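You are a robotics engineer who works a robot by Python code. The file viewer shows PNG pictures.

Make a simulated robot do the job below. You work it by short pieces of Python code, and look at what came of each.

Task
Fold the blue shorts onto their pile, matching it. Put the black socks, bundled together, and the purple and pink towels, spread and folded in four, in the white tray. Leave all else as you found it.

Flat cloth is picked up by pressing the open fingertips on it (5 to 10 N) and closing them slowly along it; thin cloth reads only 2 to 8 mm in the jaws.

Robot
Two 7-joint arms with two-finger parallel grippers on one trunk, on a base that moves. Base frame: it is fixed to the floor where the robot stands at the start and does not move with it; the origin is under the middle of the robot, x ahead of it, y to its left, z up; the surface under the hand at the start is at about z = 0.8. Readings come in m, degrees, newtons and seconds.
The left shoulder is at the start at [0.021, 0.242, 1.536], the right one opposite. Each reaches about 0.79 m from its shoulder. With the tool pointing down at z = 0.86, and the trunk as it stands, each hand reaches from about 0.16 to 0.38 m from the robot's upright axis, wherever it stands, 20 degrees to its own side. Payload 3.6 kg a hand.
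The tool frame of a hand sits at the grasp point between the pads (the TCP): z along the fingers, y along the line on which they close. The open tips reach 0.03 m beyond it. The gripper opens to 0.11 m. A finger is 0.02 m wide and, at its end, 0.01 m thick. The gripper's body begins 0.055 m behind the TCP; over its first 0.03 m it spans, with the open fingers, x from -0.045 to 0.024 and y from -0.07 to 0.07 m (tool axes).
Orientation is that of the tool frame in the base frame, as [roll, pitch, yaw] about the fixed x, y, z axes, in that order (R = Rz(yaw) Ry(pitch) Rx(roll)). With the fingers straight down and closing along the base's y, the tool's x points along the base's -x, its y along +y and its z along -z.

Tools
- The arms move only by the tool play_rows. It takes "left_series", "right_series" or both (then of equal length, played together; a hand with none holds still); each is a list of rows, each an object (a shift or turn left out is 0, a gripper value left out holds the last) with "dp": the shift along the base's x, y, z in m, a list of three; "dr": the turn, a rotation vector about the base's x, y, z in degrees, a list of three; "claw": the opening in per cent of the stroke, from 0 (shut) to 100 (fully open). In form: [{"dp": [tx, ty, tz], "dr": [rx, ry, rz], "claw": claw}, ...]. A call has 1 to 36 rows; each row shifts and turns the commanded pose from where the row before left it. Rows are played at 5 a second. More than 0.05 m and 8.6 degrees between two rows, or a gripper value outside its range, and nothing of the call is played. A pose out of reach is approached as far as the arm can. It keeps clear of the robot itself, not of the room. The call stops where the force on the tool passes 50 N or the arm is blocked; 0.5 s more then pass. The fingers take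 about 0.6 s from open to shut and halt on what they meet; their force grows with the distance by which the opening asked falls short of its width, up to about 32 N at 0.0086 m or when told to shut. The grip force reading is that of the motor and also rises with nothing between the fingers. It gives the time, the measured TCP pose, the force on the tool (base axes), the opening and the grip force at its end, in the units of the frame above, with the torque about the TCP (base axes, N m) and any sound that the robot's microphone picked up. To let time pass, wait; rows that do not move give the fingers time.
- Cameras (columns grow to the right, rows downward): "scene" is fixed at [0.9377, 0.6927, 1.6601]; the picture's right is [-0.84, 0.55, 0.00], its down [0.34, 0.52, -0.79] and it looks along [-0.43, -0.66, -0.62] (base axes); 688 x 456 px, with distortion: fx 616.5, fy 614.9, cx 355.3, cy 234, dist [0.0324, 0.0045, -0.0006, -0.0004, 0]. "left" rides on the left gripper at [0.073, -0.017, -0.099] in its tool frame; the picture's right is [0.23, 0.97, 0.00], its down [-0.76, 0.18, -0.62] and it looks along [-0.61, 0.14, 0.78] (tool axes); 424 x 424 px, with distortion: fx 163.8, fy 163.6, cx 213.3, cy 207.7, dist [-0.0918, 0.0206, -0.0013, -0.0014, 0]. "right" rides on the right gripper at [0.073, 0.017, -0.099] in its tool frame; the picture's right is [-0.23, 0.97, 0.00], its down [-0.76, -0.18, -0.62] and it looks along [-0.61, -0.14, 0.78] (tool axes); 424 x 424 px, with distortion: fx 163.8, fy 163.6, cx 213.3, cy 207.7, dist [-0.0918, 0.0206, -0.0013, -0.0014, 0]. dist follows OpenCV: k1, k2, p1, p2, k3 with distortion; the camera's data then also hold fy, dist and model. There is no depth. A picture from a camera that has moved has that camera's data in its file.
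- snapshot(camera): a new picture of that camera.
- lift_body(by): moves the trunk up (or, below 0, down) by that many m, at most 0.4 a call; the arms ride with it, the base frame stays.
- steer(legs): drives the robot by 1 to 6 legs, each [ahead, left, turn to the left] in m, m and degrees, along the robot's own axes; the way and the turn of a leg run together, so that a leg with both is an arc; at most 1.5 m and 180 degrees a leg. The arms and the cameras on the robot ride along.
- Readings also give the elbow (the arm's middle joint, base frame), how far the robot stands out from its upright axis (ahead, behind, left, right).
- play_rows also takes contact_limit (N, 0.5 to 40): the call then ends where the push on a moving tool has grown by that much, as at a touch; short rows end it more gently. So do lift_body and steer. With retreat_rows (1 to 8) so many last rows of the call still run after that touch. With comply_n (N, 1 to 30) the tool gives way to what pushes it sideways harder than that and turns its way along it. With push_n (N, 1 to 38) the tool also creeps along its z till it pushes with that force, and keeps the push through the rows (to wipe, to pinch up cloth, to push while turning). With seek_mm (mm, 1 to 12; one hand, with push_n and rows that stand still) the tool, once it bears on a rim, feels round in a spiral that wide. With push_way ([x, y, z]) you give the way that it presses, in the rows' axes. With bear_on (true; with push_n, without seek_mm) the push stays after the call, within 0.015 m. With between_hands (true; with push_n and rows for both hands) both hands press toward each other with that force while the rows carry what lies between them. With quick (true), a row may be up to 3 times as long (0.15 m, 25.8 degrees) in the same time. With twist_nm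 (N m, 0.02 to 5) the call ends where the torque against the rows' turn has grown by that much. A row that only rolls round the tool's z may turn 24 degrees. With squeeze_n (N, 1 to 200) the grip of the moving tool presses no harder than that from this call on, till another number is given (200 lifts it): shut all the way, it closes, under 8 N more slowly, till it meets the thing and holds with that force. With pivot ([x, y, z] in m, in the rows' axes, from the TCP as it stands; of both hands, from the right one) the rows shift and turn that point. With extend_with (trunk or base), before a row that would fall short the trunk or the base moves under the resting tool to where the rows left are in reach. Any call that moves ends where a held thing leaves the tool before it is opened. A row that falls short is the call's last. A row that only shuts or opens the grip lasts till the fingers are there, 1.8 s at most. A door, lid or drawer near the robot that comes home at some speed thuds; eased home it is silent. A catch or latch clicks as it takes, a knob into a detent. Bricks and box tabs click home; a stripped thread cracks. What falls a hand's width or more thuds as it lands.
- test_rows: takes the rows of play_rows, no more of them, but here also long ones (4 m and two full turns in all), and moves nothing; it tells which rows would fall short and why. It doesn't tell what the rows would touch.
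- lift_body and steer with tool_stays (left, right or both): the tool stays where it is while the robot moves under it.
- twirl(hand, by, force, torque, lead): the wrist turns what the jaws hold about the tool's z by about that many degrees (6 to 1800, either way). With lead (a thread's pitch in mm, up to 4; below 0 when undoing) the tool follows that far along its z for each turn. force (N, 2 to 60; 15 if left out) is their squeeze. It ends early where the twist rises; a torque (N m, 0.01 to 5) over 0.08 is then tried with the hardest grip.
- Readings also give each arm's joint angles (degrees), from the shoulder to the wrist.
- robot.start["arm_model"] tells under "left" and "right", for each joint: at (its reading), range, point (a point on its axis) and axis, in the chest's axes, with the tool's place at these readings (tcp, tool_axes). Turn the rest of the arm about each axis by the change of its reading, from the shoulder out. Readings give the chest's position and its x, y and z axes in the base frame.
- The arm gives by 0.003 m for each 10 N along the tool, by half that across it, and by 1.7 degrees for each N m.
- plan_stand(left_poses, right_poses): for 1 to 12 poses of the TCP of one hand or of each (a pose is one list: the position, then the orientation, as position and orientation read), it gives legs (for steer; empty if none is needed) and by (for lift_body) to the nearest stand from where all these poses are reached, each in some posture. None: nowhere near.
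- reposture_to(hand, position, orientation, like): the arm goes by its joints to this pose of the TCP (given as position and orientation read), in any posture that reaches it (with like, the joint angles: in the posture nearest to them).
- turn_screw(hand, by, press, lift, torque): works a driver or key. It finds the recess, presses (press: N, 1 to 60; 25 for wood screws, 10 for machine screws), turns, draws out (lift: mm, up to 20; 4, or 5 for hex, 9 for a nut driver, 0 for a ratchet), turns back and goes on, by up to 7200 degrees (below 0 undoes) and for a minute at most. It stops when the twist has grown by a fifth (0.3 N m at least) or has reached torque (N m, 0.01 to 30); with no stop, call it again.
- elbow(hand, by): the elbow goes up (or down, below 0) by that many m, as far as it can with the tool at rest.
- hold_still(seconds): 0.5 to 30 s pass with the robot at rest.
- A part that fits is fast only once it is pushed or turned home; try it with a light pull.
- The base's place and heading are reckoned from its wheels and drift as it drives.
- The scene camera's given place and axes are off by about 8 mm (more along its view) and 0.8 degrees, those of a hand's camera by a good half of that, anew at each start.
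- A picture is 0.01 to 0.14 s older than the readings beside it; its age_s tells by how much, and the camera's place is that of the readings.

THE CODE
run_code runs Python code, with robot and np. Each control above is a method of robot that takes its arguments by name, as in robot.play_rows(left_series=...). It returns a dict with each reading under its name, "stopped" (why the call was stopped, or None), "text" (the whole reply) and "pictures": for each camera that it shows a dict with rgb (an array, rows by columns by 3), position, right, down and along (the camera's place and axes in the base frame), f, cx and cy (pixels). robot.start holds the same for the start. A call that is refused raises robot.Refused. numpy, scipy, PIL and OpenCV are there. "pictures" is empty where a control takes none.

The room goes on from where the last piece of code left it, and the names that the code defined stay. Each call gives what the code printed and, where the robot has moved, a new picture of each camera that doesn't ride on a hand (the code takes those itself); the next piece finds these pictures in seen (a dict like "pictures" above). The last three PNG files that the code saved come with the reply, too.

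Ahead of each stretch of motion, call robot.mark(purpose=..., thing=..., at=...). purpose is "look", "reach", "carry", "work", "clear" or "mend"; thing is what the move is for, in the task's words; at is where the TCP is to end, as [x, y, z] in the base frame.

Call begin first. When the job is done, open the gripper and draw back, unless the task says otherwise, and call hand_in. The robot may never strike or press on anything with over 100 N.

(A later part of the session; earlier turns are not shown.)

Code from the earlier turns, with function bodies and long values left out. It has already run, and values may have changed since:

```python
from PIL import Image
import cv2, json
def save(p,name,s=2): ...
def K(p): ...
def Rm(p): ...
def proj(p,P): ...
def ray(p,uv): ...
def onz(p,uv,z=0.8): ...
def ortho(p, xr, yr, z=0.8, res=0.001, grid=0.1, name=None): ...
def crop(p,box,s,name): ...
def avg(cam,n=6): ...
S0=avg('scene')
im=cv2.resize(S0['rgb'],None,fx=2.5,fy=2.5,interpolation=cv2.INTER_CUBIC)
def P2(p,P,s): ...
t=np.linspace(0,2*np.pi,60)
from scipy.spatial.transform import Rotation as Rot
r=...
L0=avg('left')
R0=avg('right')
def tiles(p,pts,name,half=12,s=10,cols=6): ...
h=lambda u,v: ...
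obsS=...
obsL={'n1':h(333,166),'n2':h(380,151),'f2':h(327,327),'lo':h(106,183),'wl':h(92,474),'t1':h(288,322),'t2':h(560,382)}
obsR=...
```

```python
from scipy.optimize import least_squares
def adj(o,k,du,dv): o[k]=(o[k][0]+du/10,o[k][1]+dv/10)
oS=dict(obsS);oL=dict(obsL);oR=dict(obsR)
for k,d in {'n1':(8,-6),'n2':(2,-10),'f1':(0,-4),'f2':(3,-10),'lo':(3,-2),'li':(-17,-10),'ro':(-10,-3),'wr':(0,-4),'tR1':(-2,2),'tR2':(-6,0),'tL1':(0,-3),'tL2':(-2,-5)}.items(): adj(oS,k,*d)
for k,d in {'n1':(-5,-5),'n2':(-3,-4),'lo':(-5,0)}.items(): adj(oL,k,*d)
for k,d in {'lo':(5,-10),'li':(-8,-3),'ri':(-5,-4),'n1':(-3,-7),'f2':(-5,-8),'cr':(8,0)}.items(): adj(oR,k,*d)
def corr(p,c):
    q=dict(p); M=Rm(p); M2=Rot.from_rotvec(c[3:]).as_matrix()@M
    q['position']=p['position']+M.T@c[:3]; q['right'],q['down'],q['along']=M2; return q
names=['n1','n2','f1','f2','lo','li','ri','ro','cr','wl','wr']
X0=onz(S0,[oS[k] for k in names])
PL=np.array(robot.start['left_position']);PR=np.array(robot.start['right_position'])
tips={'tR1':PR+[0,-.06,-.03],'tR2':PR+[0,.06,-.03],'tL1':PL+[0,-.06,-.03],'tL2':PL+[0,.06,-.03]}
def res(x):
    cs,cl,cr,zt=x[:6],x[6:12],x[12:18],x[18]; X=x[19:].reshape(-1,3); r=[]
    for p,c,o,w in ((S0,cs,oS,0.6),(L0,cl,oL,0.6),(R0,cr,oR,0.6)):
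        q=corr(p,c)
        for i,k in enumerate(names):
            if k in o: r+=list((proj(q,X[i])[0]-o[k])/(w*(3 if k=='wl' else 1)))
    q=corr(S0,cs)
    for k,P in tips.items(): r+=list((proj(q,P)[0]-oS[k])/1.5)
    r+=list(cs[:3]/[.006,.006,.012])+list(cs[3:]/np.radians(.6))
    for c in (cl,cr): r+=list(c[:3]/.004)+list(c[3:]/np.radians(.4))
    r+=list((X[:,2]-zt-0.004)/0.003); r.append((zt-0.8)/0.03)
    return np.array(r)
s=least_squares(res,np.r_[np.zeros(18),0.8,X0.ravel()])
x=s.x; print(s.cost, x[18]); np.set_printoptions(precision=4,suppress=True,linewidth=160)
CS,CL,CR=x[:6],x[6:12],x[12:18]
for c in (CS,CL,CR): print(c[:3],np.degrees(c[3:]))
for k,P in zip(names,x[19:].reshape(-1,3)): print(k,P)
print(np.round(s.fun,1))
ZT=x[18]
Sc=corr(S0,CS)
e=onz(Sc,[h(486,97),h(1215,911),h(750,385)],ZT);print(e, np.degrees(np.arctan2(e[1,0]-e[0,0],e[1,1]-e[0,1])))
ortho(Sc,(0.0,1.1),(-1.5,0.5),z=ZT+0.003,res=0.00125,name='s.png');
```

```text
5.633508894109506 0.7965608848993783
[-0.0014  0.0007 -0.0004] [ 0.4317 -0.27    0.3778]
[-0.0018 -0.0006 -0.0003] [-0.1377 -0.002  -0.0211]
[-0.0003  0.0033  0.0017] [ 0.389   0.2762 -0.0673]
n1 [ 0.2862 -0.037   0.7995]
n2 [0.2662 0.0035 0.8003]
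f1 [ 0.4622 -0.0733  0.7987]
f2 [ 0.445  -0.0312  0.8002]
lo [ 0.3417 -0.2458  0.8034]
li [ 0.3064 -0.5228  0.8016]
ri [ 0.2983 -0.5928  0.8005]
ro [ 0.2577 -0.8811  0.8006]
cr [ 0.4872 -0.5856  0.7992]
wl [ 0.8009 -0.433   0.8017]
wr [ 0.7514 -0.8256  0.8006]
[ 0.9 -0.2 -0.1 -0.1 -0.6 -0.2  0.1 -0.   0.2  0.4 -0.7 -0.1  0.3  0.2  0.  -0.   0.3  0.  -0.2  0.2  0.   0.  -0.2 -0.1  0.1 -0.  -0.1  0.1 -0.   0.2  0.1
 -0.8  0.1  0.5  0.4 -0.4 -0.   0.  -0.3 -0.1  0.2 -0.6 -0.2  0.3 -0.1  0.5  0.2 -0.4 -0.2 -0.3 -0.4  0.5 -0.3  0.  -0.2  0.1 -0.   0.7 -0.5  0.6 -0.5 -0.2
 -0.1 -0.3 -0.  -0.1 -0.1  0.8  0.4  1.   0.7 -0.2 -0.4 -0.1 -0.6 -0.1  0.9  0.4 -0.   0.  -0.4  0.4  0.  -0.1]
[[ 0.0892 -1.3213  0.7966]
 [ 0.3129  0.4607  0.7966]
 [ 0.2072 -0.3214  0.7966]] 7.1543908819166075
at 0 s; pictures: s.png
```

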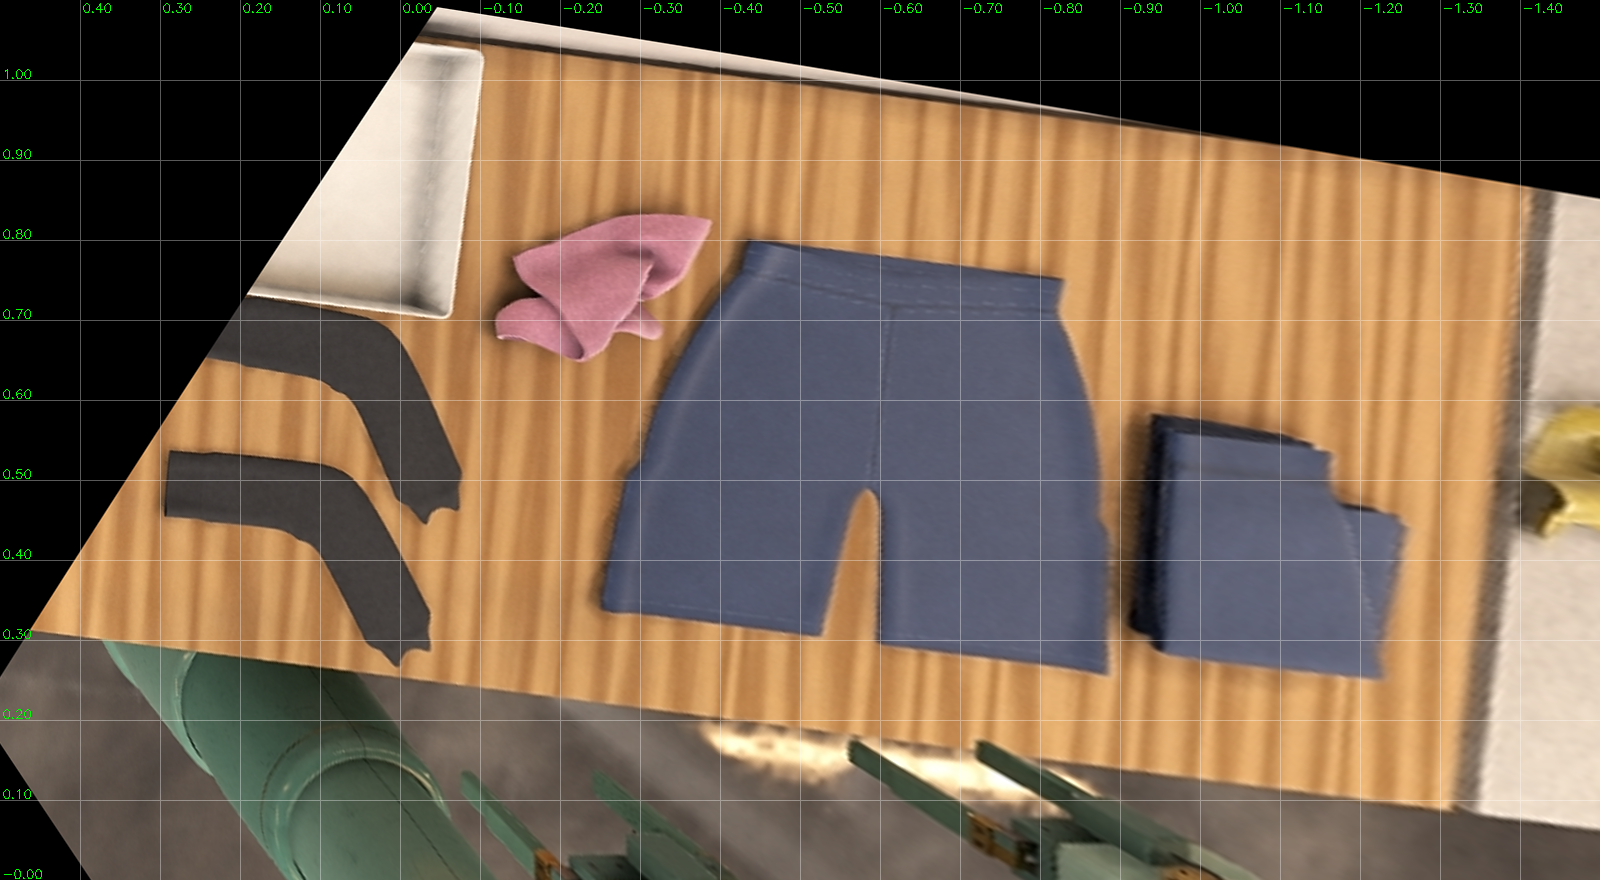

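```python
TH=np.radians(-7.154); O=np.array([0.2551,0,0]); RT=Rot.from_euler('z',TH).as_matrix()
def T2B(p): return np.array(p,float)@RT.T+O
def B2T(p): return (np.array(p,float)-O)@RT
RD=Rot.from_euler('xyz',[180,0,180],degrees=True)
def ori(yaw=0,tilt=0,tdir=0):
    # table frame: yaw about vertical; then fingers lean by tilt toward the compass direction tdir (0=+a, 90=+b)
    d=np.radians(tdir); ax=np.array([np.sin(d),-np.cos(d),0])
    return Rot.from_rotvec(ax*np.radians(tilt))*Rot.from_euler('z',yaw,degrees=True)*RD
RTr=Rot.from_matrix(RT)
def poseB(p,R): return [*map(float,T2B(p)),*map(float,(RTr*R).as_euler('xyz',degrees=True))]
print(ori(0,30,0).apply([0,0,1]),ori(0,30,90).apply([0,0,1]))
def camT(p):
    q=dict(p); q['position']=B2T(p['position'])
    for k in('right','down','along'): q[k]=np.array(p[k])@RT
    return q
for k,P in zip(names,x[19:].reshape(-1,3)): print(k,B2T(P))
seenst=set()
for b in np.arange(-1.0,0.31,0.13):
  for a in (0.46,0.50,0.54):
    r=robot.plan_stand(left_poses=[poseB([a,b+0.2,0.83],ori())],right_poses=[poseB([a,b-0.2,0.83],ori())])
    if r['legs'] is not None:
        l=np.array(r['legs']).sum(0) if r['legs'] else np.zeros(3)
        print(round(a,2),round(b,2),B2T([l[0],l[1],0])[:2],l[2],r['by'])
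    else: print(round(a,2),round(b,2),None)
```

```text
[ 0.5    0.    -0.866] [ 0.     0.5   -0.866]
n1 [ 0.0354 -0.0328  0.7995]
n2 [0.0106 0.0049 0.8003]
f1 [ 0.2146 -0.0469  0.7987]
f2 [ 0.1923 -0.0073  0.8002]
lo [ 0.1165 -0.2331  0.8034]
li [ 0.1161 -0.5123  0.8016]
ri [ 0.1167 -0.5828  0.8005]
ro [ 0.1123 -0.8739  0.8006]
cr [ 0.3032 -0.5522  0.7992]
wl [ 0.5955 -0.3617  0.8017]
wr [ 0.5952 -0.7574  0.8006]
0.46 -1.0 [-0.076 -0.841] 0.0 -0.4
0.5 -1.0 [-0.076 -0.841] 0.0 -0.4
0.54 -1.0 None
0.46 -0.87 [-0.076 -0.841] 0.0 -0.4
0.5 -0.87 [-0.076 -0.841] 0.0 -0.4
0.54 -0.87 None
0.46 -0.74 [-0.0853 -0.7666] 0.0 -0.4
0.5 -0.74 [-0.0853 -0.7666] 0.0 -0.4
0.54 -0.74 [-0.076 -0.841] 0.0 -0.4
0.46 -0.61 [-0.0946 -0.6922] 0.0 -0.4
0.5 -0.61 [-0.0946 -0.6922] 0.0 -0.4
0.54 -0.61 None
0.46 -0.48 [-0.1133 -0.5433] 0.0 -0.4
0.5 -0.48 [-0.1133 -0.5433] 0.0 -0.4
0.54 -0.48 None
0.46 -0.35 [-0.0763 -0.2363] -15.0 -0.4
0.5 -0.35 [-0.0763 -0.2363] -15.0 -0.4
0.54 -0.35 None
0.46 -0.22 [-0.0763 -0.2363] 0.0 -0.4
0.5 -0.22 [-0.0763 -0.2363] 0.0 -0.4
0.54 -0.22 [-0.0763 -0.2363] 0.0 -0.4
0.46 -0.09 [-0.0856 -0.1619] 0.0 -0.4
0.5 -0.09 [-0.0856 -0.1619] 0.0 -0.4
0.54 -0.09 None
0.46 0.04 [-0.0949 -0.0875] 0.0 -0.4
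0.5 0.04 [-0.1043 -0.0131] 0.0 -0.4
0.54 0.04 None
0.46 0.17 [-0.1136  0.0613] 0.0 -0.4
0.5 0.17 [-0.1136  0.0613] 0.0 -0.4
0.54 0.17 None
0.46 0.3 [-0.123   0.1357] 0.0 -0.4
0.5 0.3 None
0.54 0.3 None
at 0 s; pictures: scene
```

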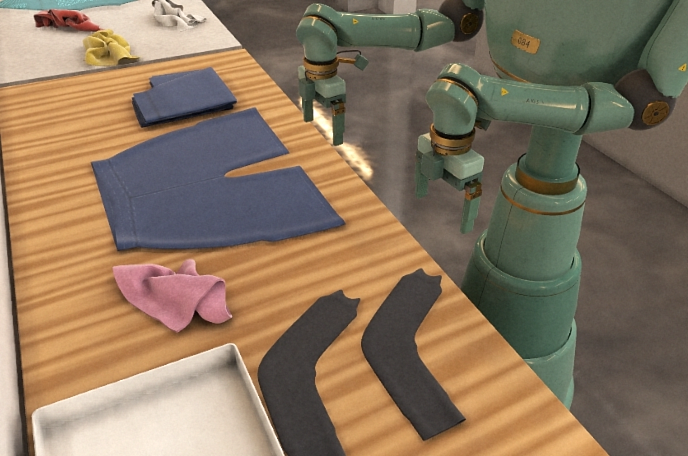

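```python
from scipy.spatial.transform import Slerp
from scipy.interpolate import PchipInterpolator
ST={'r':robot.start}
def upd(r):
    if 'left_position' in r: ST['r']=r
    return r
def cur(hn):
    r=ST['r']; return B2T(r[hn+'_position']), RTr.inv()*Rot.from_euler('xyz',r[hn+'_orientation'],degrees=True)
def stand():
    x,y,hd=ST['r']['robot x, y, heading']; p=B2T([x,y,0]); return p[0],p[1],hd-np.degrees(TH),ST['r']['chest position'][2]
print(stand(),cur('left')[0],cur('right')[0])
# ---- own arm model
AM=robot.start['arm_model']
def fk(hn,q):
    m=AM[hn]; Rr=np.eye(3); t=np.zeros(3); pts=[]
    for i in range(7):
        p=np.array(m['point'][i]); ax=np.array(m['axis'][i]); pts.append(Rr@p+t)
        Ri=Rot.from_rotvec(ax/np.linalg.norm(ax)*np.radians(q[i]-m['at'][i])).as_matrix()
        t=Rr@(p-Ri@p)+t; Rr=Rr@Ri
    return Rr@np.array(m['tcp'])+t, Rr@np.array(m['tool_axes']).T, np.array(pts)
def toChest(st,p,R):
    Z=Rot.from_euler('z',-st[2],degrees=True); return Z.apply(np.array(p)-[st[0],st[1],st[3]]),Z*R
def ik(hn,st,p,R,q0,w=2e-4):
    pc,Rc=toChest(st,p,R); rg=np.array(AM[hn]['range']); q0=np.clip(q0,rg[:,0]+1,rg[:,1]-1)
    def f(q):
        t,M,_=fk(hn,q); return np.r_[t-pc,0.2*(Rot.from_matrix(M)*Rc.inv()).as_rotvec(),w*np.radians(q-q0)*10]
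    s=least_squares(f,q0,bounds=(rg[:,0],rg[:,1]),max_nfev=60); return s.x,np.linalg.norm(s.fun[:6])
def vpose(st,p,R):
    # a pose seen from a virtual stand, as the same pose against the chest as it stands now
    s0=stand(); pc,Rc=toChest(st,p,R); Z=Rot.from_euler('z',s0[2],degrees=True)
    return Z.apply(pc)+[s0[0],s0[1],s0[3]],Z*Rc
def longrows(hn,poses):
    p,R=cur(hn); rows=[]
    for (p2,R2) in poses:
        rows.append({'dp':[float(v) for v in RT@(np.array(p2)-p)],'dr':[float(v) for v in RT@np.degrees((R2*R.inv()).as_rotvec())]}); p,R=np.array(p2),R2
    return rows
def vtest(L=None,Rr=None):
    kw={}
    if L: kw['left_series']=longrows('left',[vpose(*w) for w in L])
    if Rr: kw['right_series']=longrows('right',[vpose(*w) for w in Rr])
    return robot.test_rows(**kw)['text']
import itertools,time
t0=time.time()
for psi,b0 in itertools.product((-30,-45,-55),(-0.15,-0.25,-0.33)):
    st=(-0.125,b0,psi,1.216)
    Lw=[(st,[0.40,-0.33,1.0],ori(-60)),(st,[0.555,-0.375,0.90],ori(-90,25,-90)),(st,[0.555,-0.375,0.828],ori(-90,25,-90))]
    Rw=[(st,[0.17,-0.45,0.98],ori(20)),(st,[0.155,-0.26,0.88],ori(90)),(st,[0.155,-0.26,0.83],ori(90))]
    print(psi,b0,vtest(Lw,Rw)[:420])
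print(time.time()-t0)
```

```text
(np.float64(-0.25370978475118394), np.float64(-0.031037801492823293), np.float64(7.254), 1.536) [0.0787 0.0766 1.0591] [ 0.1372 -0.3016  1.0422]
-30 -0.15 left hand would fall short: row 2, 3 (row 2: the arm is stretched; short by 0.069 m and 14.0 degrees; the last pose is in reach with the trunk moved by -0.35 m; with extend_with the robot looks for a place from which the rows are in reach)
-30 -0.25 left hand would fall short: row 2, 3 (row 2: the arm is stretched; short by 0.007 m and 1.0 degrees; the last pose is in reach with the trunk moved by -0.1 m; with extend_with the robot looks for a place from which the rows are in reach)
right hand would fall short: row 1, 3 (row 1: joint 5, 6 at its end (1 is at the shoulder); short by 0.01 m and 1.0 degrees; the last pose is in reach with the trunk moved by -0.15 m
-30 -0.33 right hand would fall short: row 2, 3 (row 2: the arm would meet the robot's body; short by 0.069 m and 23.0 degrees; no clear posture reaches the last pose from here; it does with the base -0.071 m ahead and 0.071 to the left and the trunk moved by -0.15; with extend_with the robot looks for a place from which the rows are in reach)
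-45 -0.15 left hand would fall short: row 3 (row 3: the arm is stretched; short by 0.036 m and 0.0 degrees; the last pose is in reach with the trunk moved by -0.05 m; with extend_with the robot looks for a place from which the rows are in reach)
-45 -0.25 right hand would fall short: row 2, 3 (row 2: the arm would meet the robot's body; short by 0.072 m and 24.0 degrees; the last pose is in reach with the trunk moved by -0.35 m; with extend_with the robot looks for a place from which the rows are in reach)
-45 -0.33 right hand would fall short: row 2, 3 (row 2: the arm would meet the robot's body; short by 0.154 m and 50.0 degrees; no clear posture reaches the last pose from here; it does with the base -0.071 m ahead and 0.071 to the left and the trunk moved by -0.15; with extend_with the robot looks for a place from which the rows are in reach)
-55 -0.15 right hand would fall short: row 2, 3 (row 2: the arm would meet the robot's body; short by 0.048 m and 16.0 degrees; the last pose is in reach with the trunk moved by -0.15 m; with extend_with the robot looks for a place from which the rows are in reach)
-55 -0.25 right hand would fall short: row 2, 3 (row 2: the arm would meet the robot's body; short by 0.155 m and 51.0 degrees; no clear posture reaches the last pose from here; it does with the base -0.071 m ahead and 0.071 to the left and the trunk moved by -0.15; with extend_with the robot looks for a place from which the rows are in reach)
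-55 -0.33 right hand would fall short: row 1, 2, 3 (row 1: the arm would meet the robot's body; short by 0.018 m and 2.0 degrees; no clear posture reaches the last pose from here; it does with the base -0.141 m ahead and 0.141 to the left and the trunk moved by -0.15; with extend_with the robot looks for a place from which the rows are in reach)
5.4417314529418945
at 0 s; pictures: scene
```

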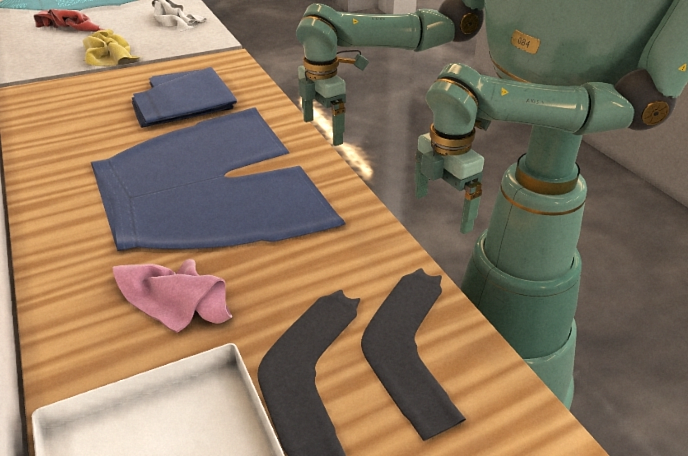

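```python
import re
def brief(t):
    out=[]
    for l in t.split('\n'):
        m=re.match(r'(\w+) hand would fall short: (row [\d, to]+) \(row \d+: ([^;]*); short by ([\d.]+) m and ([\d.]+)',l)
        out.append('%s %s %s %s/%s'%(m.group(1)[0],m.group(2),m.group(3)[-22:],m.group(4),m.group(5)) if m else l[:60])
    return ' | '.join(out)
for psi,b0,a0 in itertools.product((-20,-28,-36),(-0.2,-0.26,-0.32),(-0.12,)):
  for yr in (90,):
    st=(a0,b0,psi,1.206)
    Lw=[(st,[0.40,-0.33,1.0],ori(-40)),(st,[0.545,-0.375,0.88],ori(-65,30,-65)),(st,[0.545,-0.375,0.825],ori(-65,30,-65))]
    Rw=[(st,[0.22,-0.45,0.95],ori(40)),(st,[0.165,-0.26,0.88],ori(yr)),(st,[0.165,-0.26,0.83],ori(yr))]
    print('Lfar',psi,b0,brief(vtest(Lw,Rw)))
for psi,b0,a0 in itertools.product((20,28,36),(-0.92,-0.86,-0.80),(-0.12,)):
    st=(a0,b0,psi,1.206)
    Rw=[(st,[0.40,-0.78,1.0],ori(40)),(st,[0.545,-0.74,0.88],ori(65,30,65)),(st,[0.545,-0.74,0.835],ori(65,30,65))]
    Lw=[(st,[0.22,-0.66,0.95],ori(-40)),(st,[0.165,-0.85,0.88],ori(-90)),(st,[0.165,-0.85,0.835],ori(-90))]
    print('Rfar',psi,b0,brief(vtest(Lw,Rw)))
```

```text
Lfar -20 -0.2 l row 2, 3 the arm is stretched 0.038/7.0
Lfar -20 -0.26 l row 3 the arm is stretched 0.037/0.0
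Lfar -20 -0.32 r row 2, 3  meet the robot's body 0.022/5.0
Lfar -28 -0.2 l row 3 the arm is stretched 0.018/0.0
Lfar -28 -0.26 r row 3  meet the robot's body 0.003/0.0
Lfar -28 -0.32 r row 2, 3  meet the robot's body 0.068/16.0
Lfar -36 -0.2 every row is in reach
Lfar -36 -0.26 r row 2, 3  meet the robot's body 0.032/8.0
Lfar -36 -0.32 r row 2, 3  meet the robot's body 0.105/25.0
Rfar 20 -0.92 r row 2, 3 the arm is stretched 0.045/8.0
Rfar 20 -0.86 r row 3 the arm is stretched 0.041/0.0
Rfar 20 -0.8 l row 2 uld meet the other arm 0.055/13.0
Rfar 28 -0.92 r row 3 the arm is stretched 0.023/0.0
Rfar 28 -0.86 l row 2, 3  meet the robot's body 0.012/3.0
Rfar 28 -0.8 l row 2, 3  meet the robot's body 0.035/8.0 | r row 1, 3 (1 is at the shoulder) 0.01/0.0
Rfar 36 -0.92 l row 3  meet the robot's body 0.013/0.0
Rfar 36 -0.86 l row 2  meet the robot's body 0.025/6.0 | r row 1 (1 is at the shoulder) 0.011/0.0
Rfar 36 -0.8 l row 2, 3 (1 is at the shoulder) 0.024/6.0 | r row 1, 2, 3 (1 is at the shoulder) 0.033/0.0
at 0 s; pictures: scene
```

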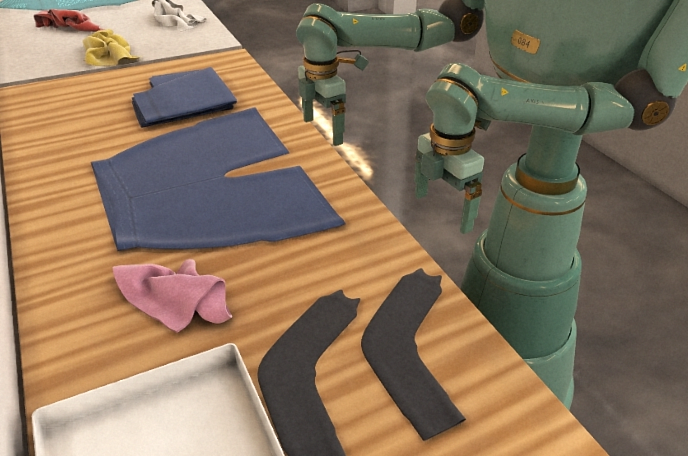

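```python
zs=1.206
def fold_seq(a0,b0,psi):
    s0=stand(); sL=(s0[0],s0[1],s0[2],zs)
    st=(a0,b0,psi,zs); st2=(a0,b0-0.2,psi,zs); st3=(a0,b0-0.39,psi,zs)
    Lw=[(sL,*cur('left')),(st,[0.45,-0.32,0.96],ori(-50,20,-55)),(st,[0.545,-0.378,0.88],ori(-60,30,-60)),(st,[0.545,-0.378,0.825],ori(-60,30,-60)),
        (st,[0.545,-0.46,0.95],ori(-60,35,-45)),(st2,[0.545,-0.46,0.95],ori(-60,35,-45)),(st3,[0.545,-0.735,0.84],ori(-80,25,5))]
    Rw=[(sL,*cur('right')),(st,[0.2,-0.38,0.95],ori(40)),(st,[0.16,-0.255,0.88],ori(90,5,90)),(st,[0.16,-0.255,0.83],ori(90,5,90)),
        (st,[0.16,-0.47,1.06],ori(90,15,90)),(st2,[0.16,-0.47,1.06],ori(90,15,90)),(st3,[0.16,-0.85,0.84],ori(90,30,90))]
    return Lw,Rw
for a0,b0,psi in [(-0.12,-0.2,-35),(-0.12,-0.18,-35),(-0.12,-0.22,-35),(-0.13,-0.2,-35),(-0.11,-0.2,-35),(-0.12,-0.2,-32),(-0.12,-0.2,-38)]:
    print(a0,b0,psi,brief(vtest(*fold_seq(a0,b0,psi))))
Lw,Rw=fold_seq(-0.12,-0.2,-35)
for hn,W in (('left',Lw),('right',Rw)):
    q=np.array(AM[hn]['at'])
    for w in W:
        q,e=ik(hn,*w,q); print(hn,np.round(q),round(e,4),fk(hn,q)[2][3]+[0,0,zs])
```

```text
-0.12 -0.2 -35 r row 1, 2, 5, 6, 7 (1 is at the shoulder) 0.1/0.0
-0.12 -0.18 -35 r row 1, 2, 5, 6, 7 (1 is at the shoulder) 0.1/0.0
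-0.12 -0.22 -35 r row 1, 2, 4, 5, 6, 7 (1 is at the shoulder) 0.1/0.0
-0.13 -0.2 -35 r row 1, 2, 5, 6, 7 (1 is at the shoulder) 0.1/0.0
-0.11 -0.2 -35 r row 1, 2, 5, 6, 7 (1 is at the shoulder) 0.1/0.0
-0.12 -0.2 -32 r row 1, 2, 5, 6, 7 (1 is at the shoulder) 0.1/0.0
-0.12 -0.2 -38 r row 1, 2, 5, 6, 7 (1 is at the shoulder) 0.1/0.0
left [  84.   24.  -76.  115.  137. -130.  137.] 0.0001 [0.3147 0.3448 1.1838]
left [ 66.  42. -66.  92.  92. -94.  58.] 0.0001 [0.2506 0.4324 1.1139]
left [ 63.  26. -64.  52.  83. -64.  13.] 0.0001 [0.2853 0.3552 1.0848]
left [ 60.  21. -64.  40.  82. -56.   3.] 0.0 [0.2865 0.3278 1.0665]
left [ 72.  14. -68.  44.  72. -65.  23.] 0.0 [0.3172 0.2921 1.1221]
left [ 62.  53. -67.  87.  78. -67.  28.] 0.0 [0.2103 0.4744 1.1184]
left [ 67.  17. -79.  42.  70. -79.  11.] 0.0001 [0.3039 0.3048 1.0905]
right [ 29.  50. -16. 128. 164. 164. 148.] 0.0575 [ 0.1449 -0.4744  1.0381]
right [ 53.   0. -61.  95. 164. 156. 114.] 0.0 [ 0.278  -0.2173  1.0306]
right [ 38.  -9. -70.  96. 164. 142.  83.] 0.0 [ 0.2165 -0.1661  0.9745]
right [ 31.  -9. -68.  90. 162. 133.  83.] 0.0 [ 0.1874 -0.1671  0.9524]
right [ 50.  11. -38. 110. 164. 164.  49.] 0.0562 [ 0.27   -0.2855  1.0231]
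right [ 52. -11. -54. 108. 164. 164.  75.] 0.0299 [ 0.2664 -0.157   1.0327]
right [ 25.   2. -23.  88. 164. 147.  31.] 0.0 [ 0.1747 -0.24    0.934 ]
at 0 s; pictures: scene
```

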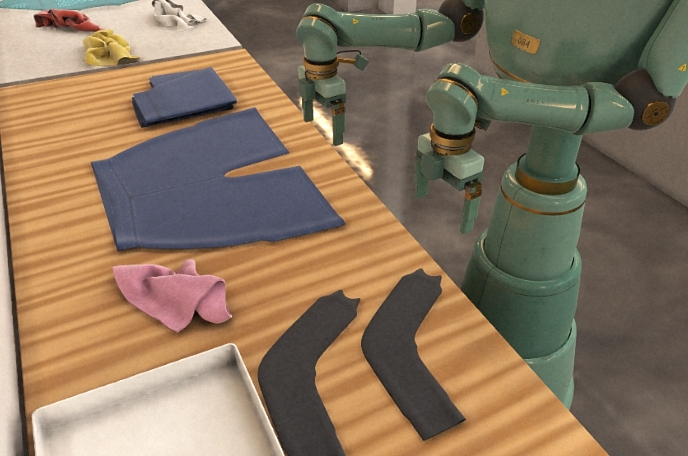

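```python
qL=np.array(AM['left']['at']); print(fk('left',qL)[0]); 
for sg in itertools.product((1,-1),repeat=4):
    q=qL.copy(); q[2]*=sg[0]; q[4]*=sg[1]; q[5]*=sg[2]; q[6]*=sg[3]
    t,M,_=fk('right',q)
    if np.linalg.norm(t-fk('left',qL)[0]*[1,-1,1])<0.02: print(sg,t,M[:,0])
q=qL.copy()
for w in [(stand(),*cur('right'))]+Rw:
    q,e=ik('right',*w,q); print(np.round(q),round(e,4),fk('right',q)[2][3]+[0,0,zs])
```

```text
[ 0.3426  0.0663 -0.4752]
(1, 1, 1, 1) [ 0.3426 -0.0663 -0.4752] [-1.      0.0019 -0.0017]
(1, 1, 1, -1) [ 0.3426 -0.0663 -0.4752] [ 0.7996 -0.6005  0.0034]
[   4.   21.   -8.   92.   59. -114.   46.] 0.0 [ 0.0671 -0.348   0.9154]
[  59.   65.  -48.  122.  139. -139.  105.] 0.0001 [ 0.1609 -0.5143  1.144 ]
[  52.   -1.  -60.   95.  120. -161.   71.] 0.0 [ 0.2739 -0.2135  1.0254]
[  31.  -12.  -63.   95.   95. -153.   16.] 0.0001 [ 0.1864 -0.1511  0.9569]
[  28.  -10.  -66.   90.   79. -136.   -0.] 0.0 [ 0.1746 -0.1611  0.9461]
[  70.   23.  -58.  103.  140. -137.    3.] 0.0 [ 0.3045 -0.3392  1.1197]
[  72.   -3.  -68.  104.  129. -128.   24.] 0.0 [ 0.3188 -0.1994  1.1231]
[  38.   19.  -50.   88.  107. -114.  -38.] 0.0 [ 0.2188 -0.3231  0.9785]
at 0 s; pictures: none, as the robot has not moved
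```

```python
def mark(purpose,thing,pT): robot.mark(purpose=purpose,thing=thing,at=[round(float(v),3) for v in T2B(pT)])
def show(r):
    s=stand(); print('t',r.get('time'),'stopped:',r['stopped'],'| stand',np.round(s,3))
    for hn in('left','right'):
        p,R=cur(hn); print(' ',hn,p,'z-axis',np.round(R.apply([0,0,1]),2),'w',r[hn+'_width'],'gf',r[hn+'_grasp_force'],'F',r[hn+'_ft_force'],'q',np.round(r[hn+'_joint angles']),'elb',np.round(B2T(r[hn+'_elbow']),2))
    extra=[l for l in r['text'].split('\n') if not re.match(r'(time|left_|right_|trunk travel|robot x|stands out|chest)',l)]
    if extra: print('  >>',extra)
pR=np.array([0.09,-0.24,1.06]); RR=ori(45)
q,e=ik('right',stand(),pR,RR,qL); print(q,e)
mark('reach','blue shorts',pR)
pb=poseB(pR,RR)
r=upd(robot.reposture_to(hand='right',position=pb[:3],orientation=pb[3:],like=[float(v) for v in q])); show(r)
s0=stand(); sL=(s0[0],s0[1],s0[2],zs)
print(brief(vtest([(sL,*cur('left'))],[(sL,*cur('right'))])))
Lw,Rw=fold_seq(-0.12,-0.2,-35); print(brief(vtest(Lw,Rw)))
```

```text
[  -0.0022   24.3321  -20.4215  105.2045   62.5401 -117.8643   26.6028] 3.234915081484023e-05
t 5.2 stopped: None | stand [-0.254 -0.031  7.254  1.536]
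  left [0.0791 0.0765 1.0588] z-axis [-0.  0. -1.] w 0.1099 gf 0.0 F [-0.2, 0.1, 0.0] q [   8.   -4.  -28.   90.   43. -123.   72.] elb [-0.19  0.18  1.23]
  right [ 0.0906 -0.2403  1.0596] z-axis [-0. -0. -1.] w 0.1099 gf 0.0 F [-0.1, 0.0, 0.1] q [   1.   25.  -22.  105.   63. -118.   27.] elb [-0.16 -0.39  1.25]
every row is in reach
every row is in reach
at 5 s; pictures: scene
```

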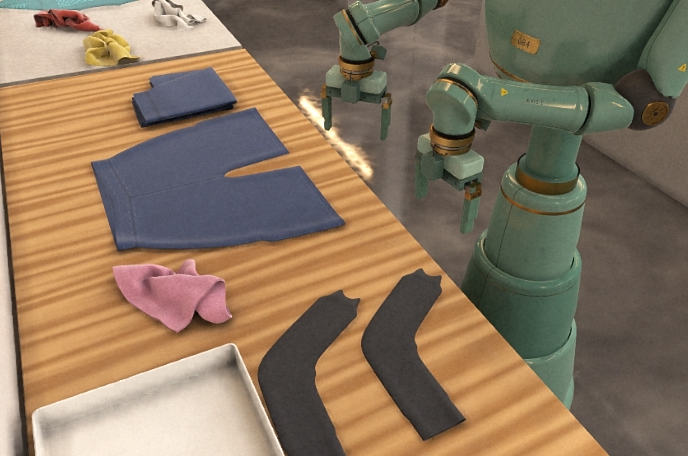

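```python
mark('reach','blue shorts',cur('right')[0])
r=upd(robot.lift_body(by=-0.33,tool_stays='both')); show(r); print(r['stands out'],r['chest axes'])
def cam(name,n=3):
    p=avg(name,n); return camT(corr(p,{'scene':CS,'left':CL,'right':CR}[name]))
S=cam('scene')
im=cv2.resize(S['rgb'],None,fx=2,fy=2,interpolation=cv2.INTER_CUBIC)
s0=stand(); t=np.linspace(0,2*np.pi,60)
for z,rr in [(0.8,0.12),(0.88,0.12)]:
    cv2.polylines(im,[P2(S,np.c_[s0[0]+rr*np.cos(t),s0[1]+rr*np.sin(t),np.full(60,z)],2)],True,(255,0,255),1)
Image.fromarray(im).save('s.png')
L=cam('left');R=cam('right');save(L,'l.png');save(R,'r.png')
```

```text
t 5.7 stopped: None | stand [-0.254 -0.031  7.254  1.536]
  left [0.079  0.0764 1.0588] z-axis [-0.  0. -1.] w 0.1099 gf 0.0 F [-0.1, 0.0, -0.1] q [   8.   -4.  -28.   90.   43. -123.   72.] elb [-0.19  0.18  1.23]
  right [ 0.0906 -0.2399  1.0595] z-axis [-0. -0. -1.] w 0.1099 gf 0.1 F [-0.1, -0.1, 0.0] q [   1.   25.  -22.  105.   63. -118.   28.] elb [-0.16 -0.39  1.25]
  >> ['left hand out of reach, approached as far as the arm can: row 1']
[0.4, 0.27, 0.3, 0.44] [[1.0, 0.0, -0.0033], [0.0, 1.0, 0.0001], [0.0033, -0.0001, 1.0]]
at 6 s; pictures: scene, s.png, l.png, r.png
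```

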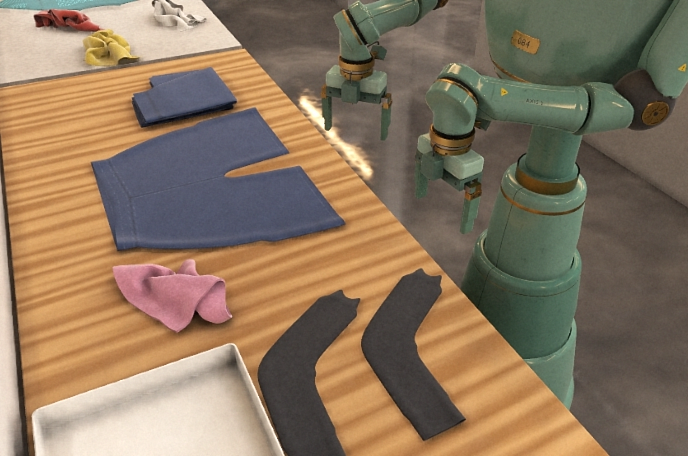

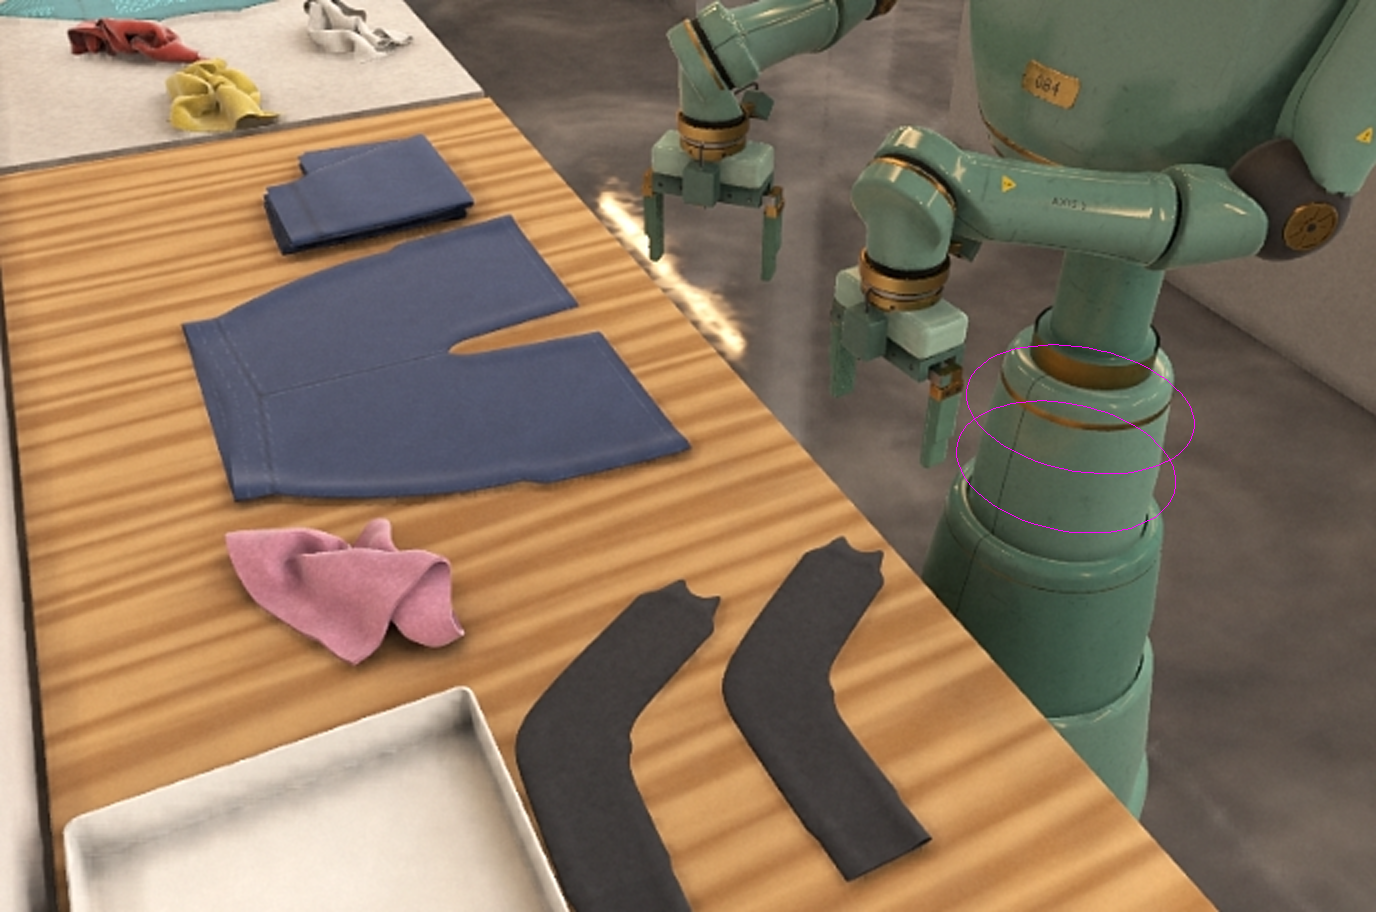

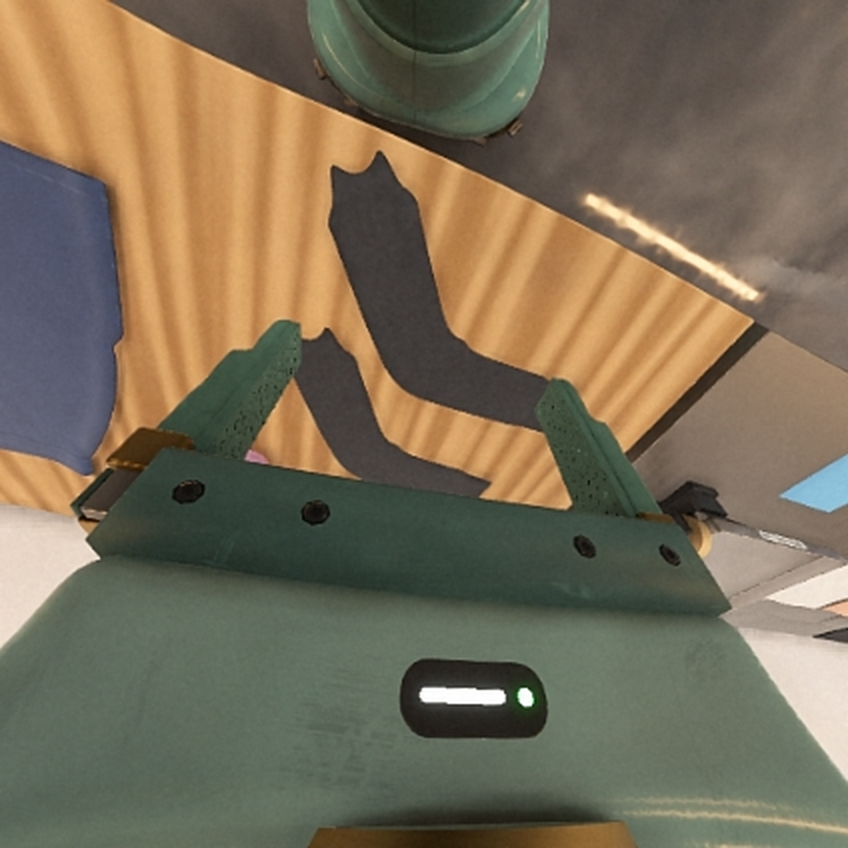

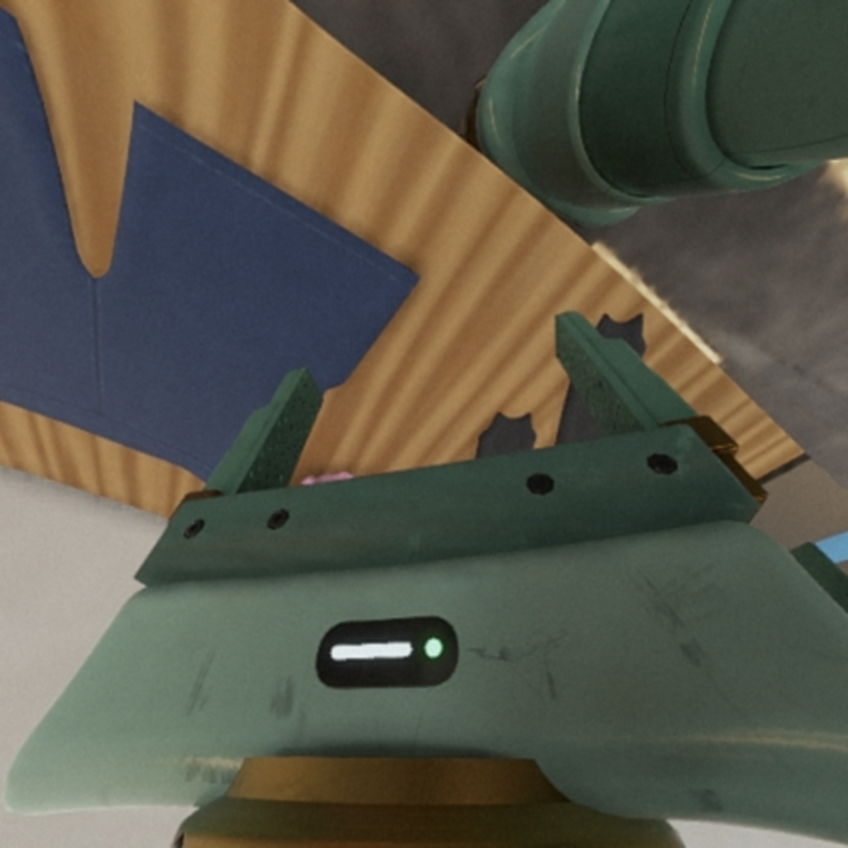

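```python
def mkrows(W,v=0.04,w=7.5,ease=True,nmin=1):
    # W: {hand:[(p,R,claw or None),...]} in the table frame; same count for both hands
    hs=list(W); n=len(W[hs[0]]); P={};Q={};C={}
    for hn in hs:
        p0,R0=cur(hn); P[hn]=[p0];Q[hn]=[R0];C[hn]=[CLAW[hn]]
        for wp in W[hn]:
            P[hn].append(np.array(wp[0],float) if wp[0] is not None else P[hn][-1]); Q[hn].append(wp[1] if wp[1] is not None else Q[hn][-1])
            C[hn].append(wp[2] if len(wp)>2 and wp[2] is not None else C[hn][-1])
    seg=[max(max(np.linalg.norm(P[hn][i+1]-P[hn][i])/v,np.degrees((Q[hn][i+1]*Q[hn][i].inv()).magnitude())/w,0.3) for hn in hs) for i in range(n)]
    s=np.r_[0,np.cumsum(seg)]; N=max(nmin,int(np.ceil(s[-1]))+(1 if ease else 0))
    while True:
        wt=np.ones(N)
        if ease and N>=3: wt[0]=0.5; wt[-1]=0.45
        u=np.clip(np.r_[0,np.cumsum(wt)]/wt.sum()*s[-1],0,s[-1]); out={}; ok=True
        for hn in hs:
            pp=PchipInterpolator(s,np.array(P[hn]))(u); qq=Slerp(s,Rot.concatenate(Q[hn]))(u); cc=np.interp(u,s,C[hn]); rows=[]
            for i in range(N):
                dp=RT@(pp[i+1]-pp[i]); dr=RT@np.degrees((qq[i+1]*qq[i].inv()).as_rotvec())
                if np.linalg.norm(dp)>0.0495 or np.linalg.norm(dr)>8.5: ok=False
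                row={'dp':[float(x) for x in dp],'dr':[float(x) for x in dr]}
                if np.ptp(C[hn])>0: row['claw']=float(cc[i+1])
                rows.append(row)
            out[hn+'_series']=rows
        if ok: return out
        N+=1
CLAW={'left':100.,'right':100.}
def play(rows,quiet=False,**kw):
    N=len(next(iter(rows.values()))); k=int(np.ceil(N/36)); m=int(np.ceil(N/k))
    for i in range(0,N,m):
        part={a:b[i:i+m] for a,b in rows.items()}
        r=upd(robot.play_rows(**part,**kw))
        for a,b in part.items():
            for row in b:
                if 'claw' in row: CLAW[a[:-7]]=row['claw']
        if r['stopped']: break
    if not quiet: show(r)
    return r
def test(rows):
    N=len(next(iter(rows.values()))); g=int(np.ceil(N/36)); out={}
    for a,b in rows.items():
        o=[]
        for i in range(0,N,g):
            dp=np.sum([x.get('dp',[0,0,0]) for x in b[i:i+g]],0); Rr=Rot.identity()
            for x in b[i:i+g]: Rr=Rot.from_rotvec(x.get('dr',[0,0,0]),degrees=True)*Rr
            o.append({'dp':[float(x) for x in dp],'dr':[float(x) for x in Rr.as_rotvec(degrees=True)]})
        out[a]=o
    return robot.test_rows(**out)['text']
def go(L=None,R=None,v=0.04,w=7.5,check=True,dry=False,nmin=1,**kw):
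    W={}
    if L: W['left']=L
    if R: W['right']=R
    rows=mkrows(W,v,w,nmin=nmin)
    if check or dry:
        t=test(rows)
        if dry: print(len(next(iter(rows.values()))),'rows:',brief(t)); return
        if 'every row' not in t: raise Exception('not played: '+t)
    return play(rows,**kw)
def drive(a,b,psi,**kw):
    s0=stand(); th=np.radians(psi-s0[2]); c,s_=np.cos(np.radians(s0[2])),np.sin(np.radians(s0[2]))
    d=np.array([[c,s_],[-s_,c]])@np.array([a-s0[0],b-s0[1]])
    if abs(th)>1e-3: d=np.linalg.solve(np.array([[np.sin(th),-(1-np.cos(th))],[1-np.cos(th),np.sin(th)]])/th,d)
    r=upd(robot.steer(legs=[[float(d[0]),float(d[1]),float(np.degrees(th))]],**kw)); show(r); return r
stF=(-0.12,-0.2,-35,1.206)
pl,Rl=vpose(stF,[0.50,-0.35,0.96],ori(-55,25,-58)); pr,Rr_=vpose(stF,[0.18,-0.34,0.95],ori(65))
print(pl,pr)
mark('reach','blue shorts',pl)
go(L=[(pl,Rl,55)],R=[(pr,Rr_,55)])
r=upd(robot.lift_body(by=-0.33)); show(r); print(r['stands out'],r['chest axes'])
S=cam('scene')
im=cv2.resize(S['rgb'],None,fx=2,fy=2,interpolation=cv2.INTER_CUBIC)
s0=stand(); t=np.linspace(0,2*np.pi,60)
for z,rr in [(0.8,0.12),(0.88,0.12)]:
    cv2.polylines(im,[P2(S,np.c_[s0[0]+rr*np.cos(t),s0[1]+rr*np.sin(t),np.full(60,z)],2)],True,(255,0,255),1)
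Image.fromarray(im).save('s.png')
L=cam('left');R=cam('right');save(L,'l.png');save(R,'r.png')
```

```text
[0.3061 0.2748 1.2897] [0.0625 0.0671 1.2797]
t 9.0 stopped: None | stand [-0.254 -0.031  7.254  1.536]
  left [0.306  0.2743 1.2899] z-axis [ 0.41 -0.11 -0.91] w 0.0597 gf 0.2 F [0.2, -0.3, 0.1] q [  45.   11.  -10.   78.   63. -119.   31.] elb [-0.03  0.29  1.34]
  right [0.062  0.0671 1.2795] z-axis [-0.    0.01 -1.  ] w 0.06 gf 0.0 F [0.1, 0.0, 0.0] q [  61.    1.  -74.  100.  115. -138.   42.] elb [ 0.07 -0.21  1.39]
  >> ["left joints allow a turn about the tool's z of: [210.0, -170.0]", "right joints allow a turn about the tool's z of: [140.0, -230.0]"]
t 13.7 stopped: None | stand [-0.254 -0.031  7.254  1.205]
  left [0.3055 0.2751 0.9608] z-axis [ 0.4  -0.12 -0.91] w 0.0597 gf 0.1 F [0.1, -0.4, -0.1] q [  48.   22.  -20.   92.   77. -121.   45.] elb [-0.02  0.35  1.  ]
  right [0.0617 0.0676 0.95  ] z-axis [-0.  0. -1.] w 0.06 gf 0.0 F [0.3, -0.2, 0.0] q [  96.    2. -100.  108.  115.  -96.   36.] elb [ 0.15 -0.2   1.19]
[0.62, 0.27, 0.42, 0.3] [[0.9912, 0.0, -0.132], [0.0, 1.0, 0.0], [0.132, 0.0, 0.9912]]
at 14 s; pictures: scene, s.png, l.png, r.png
```

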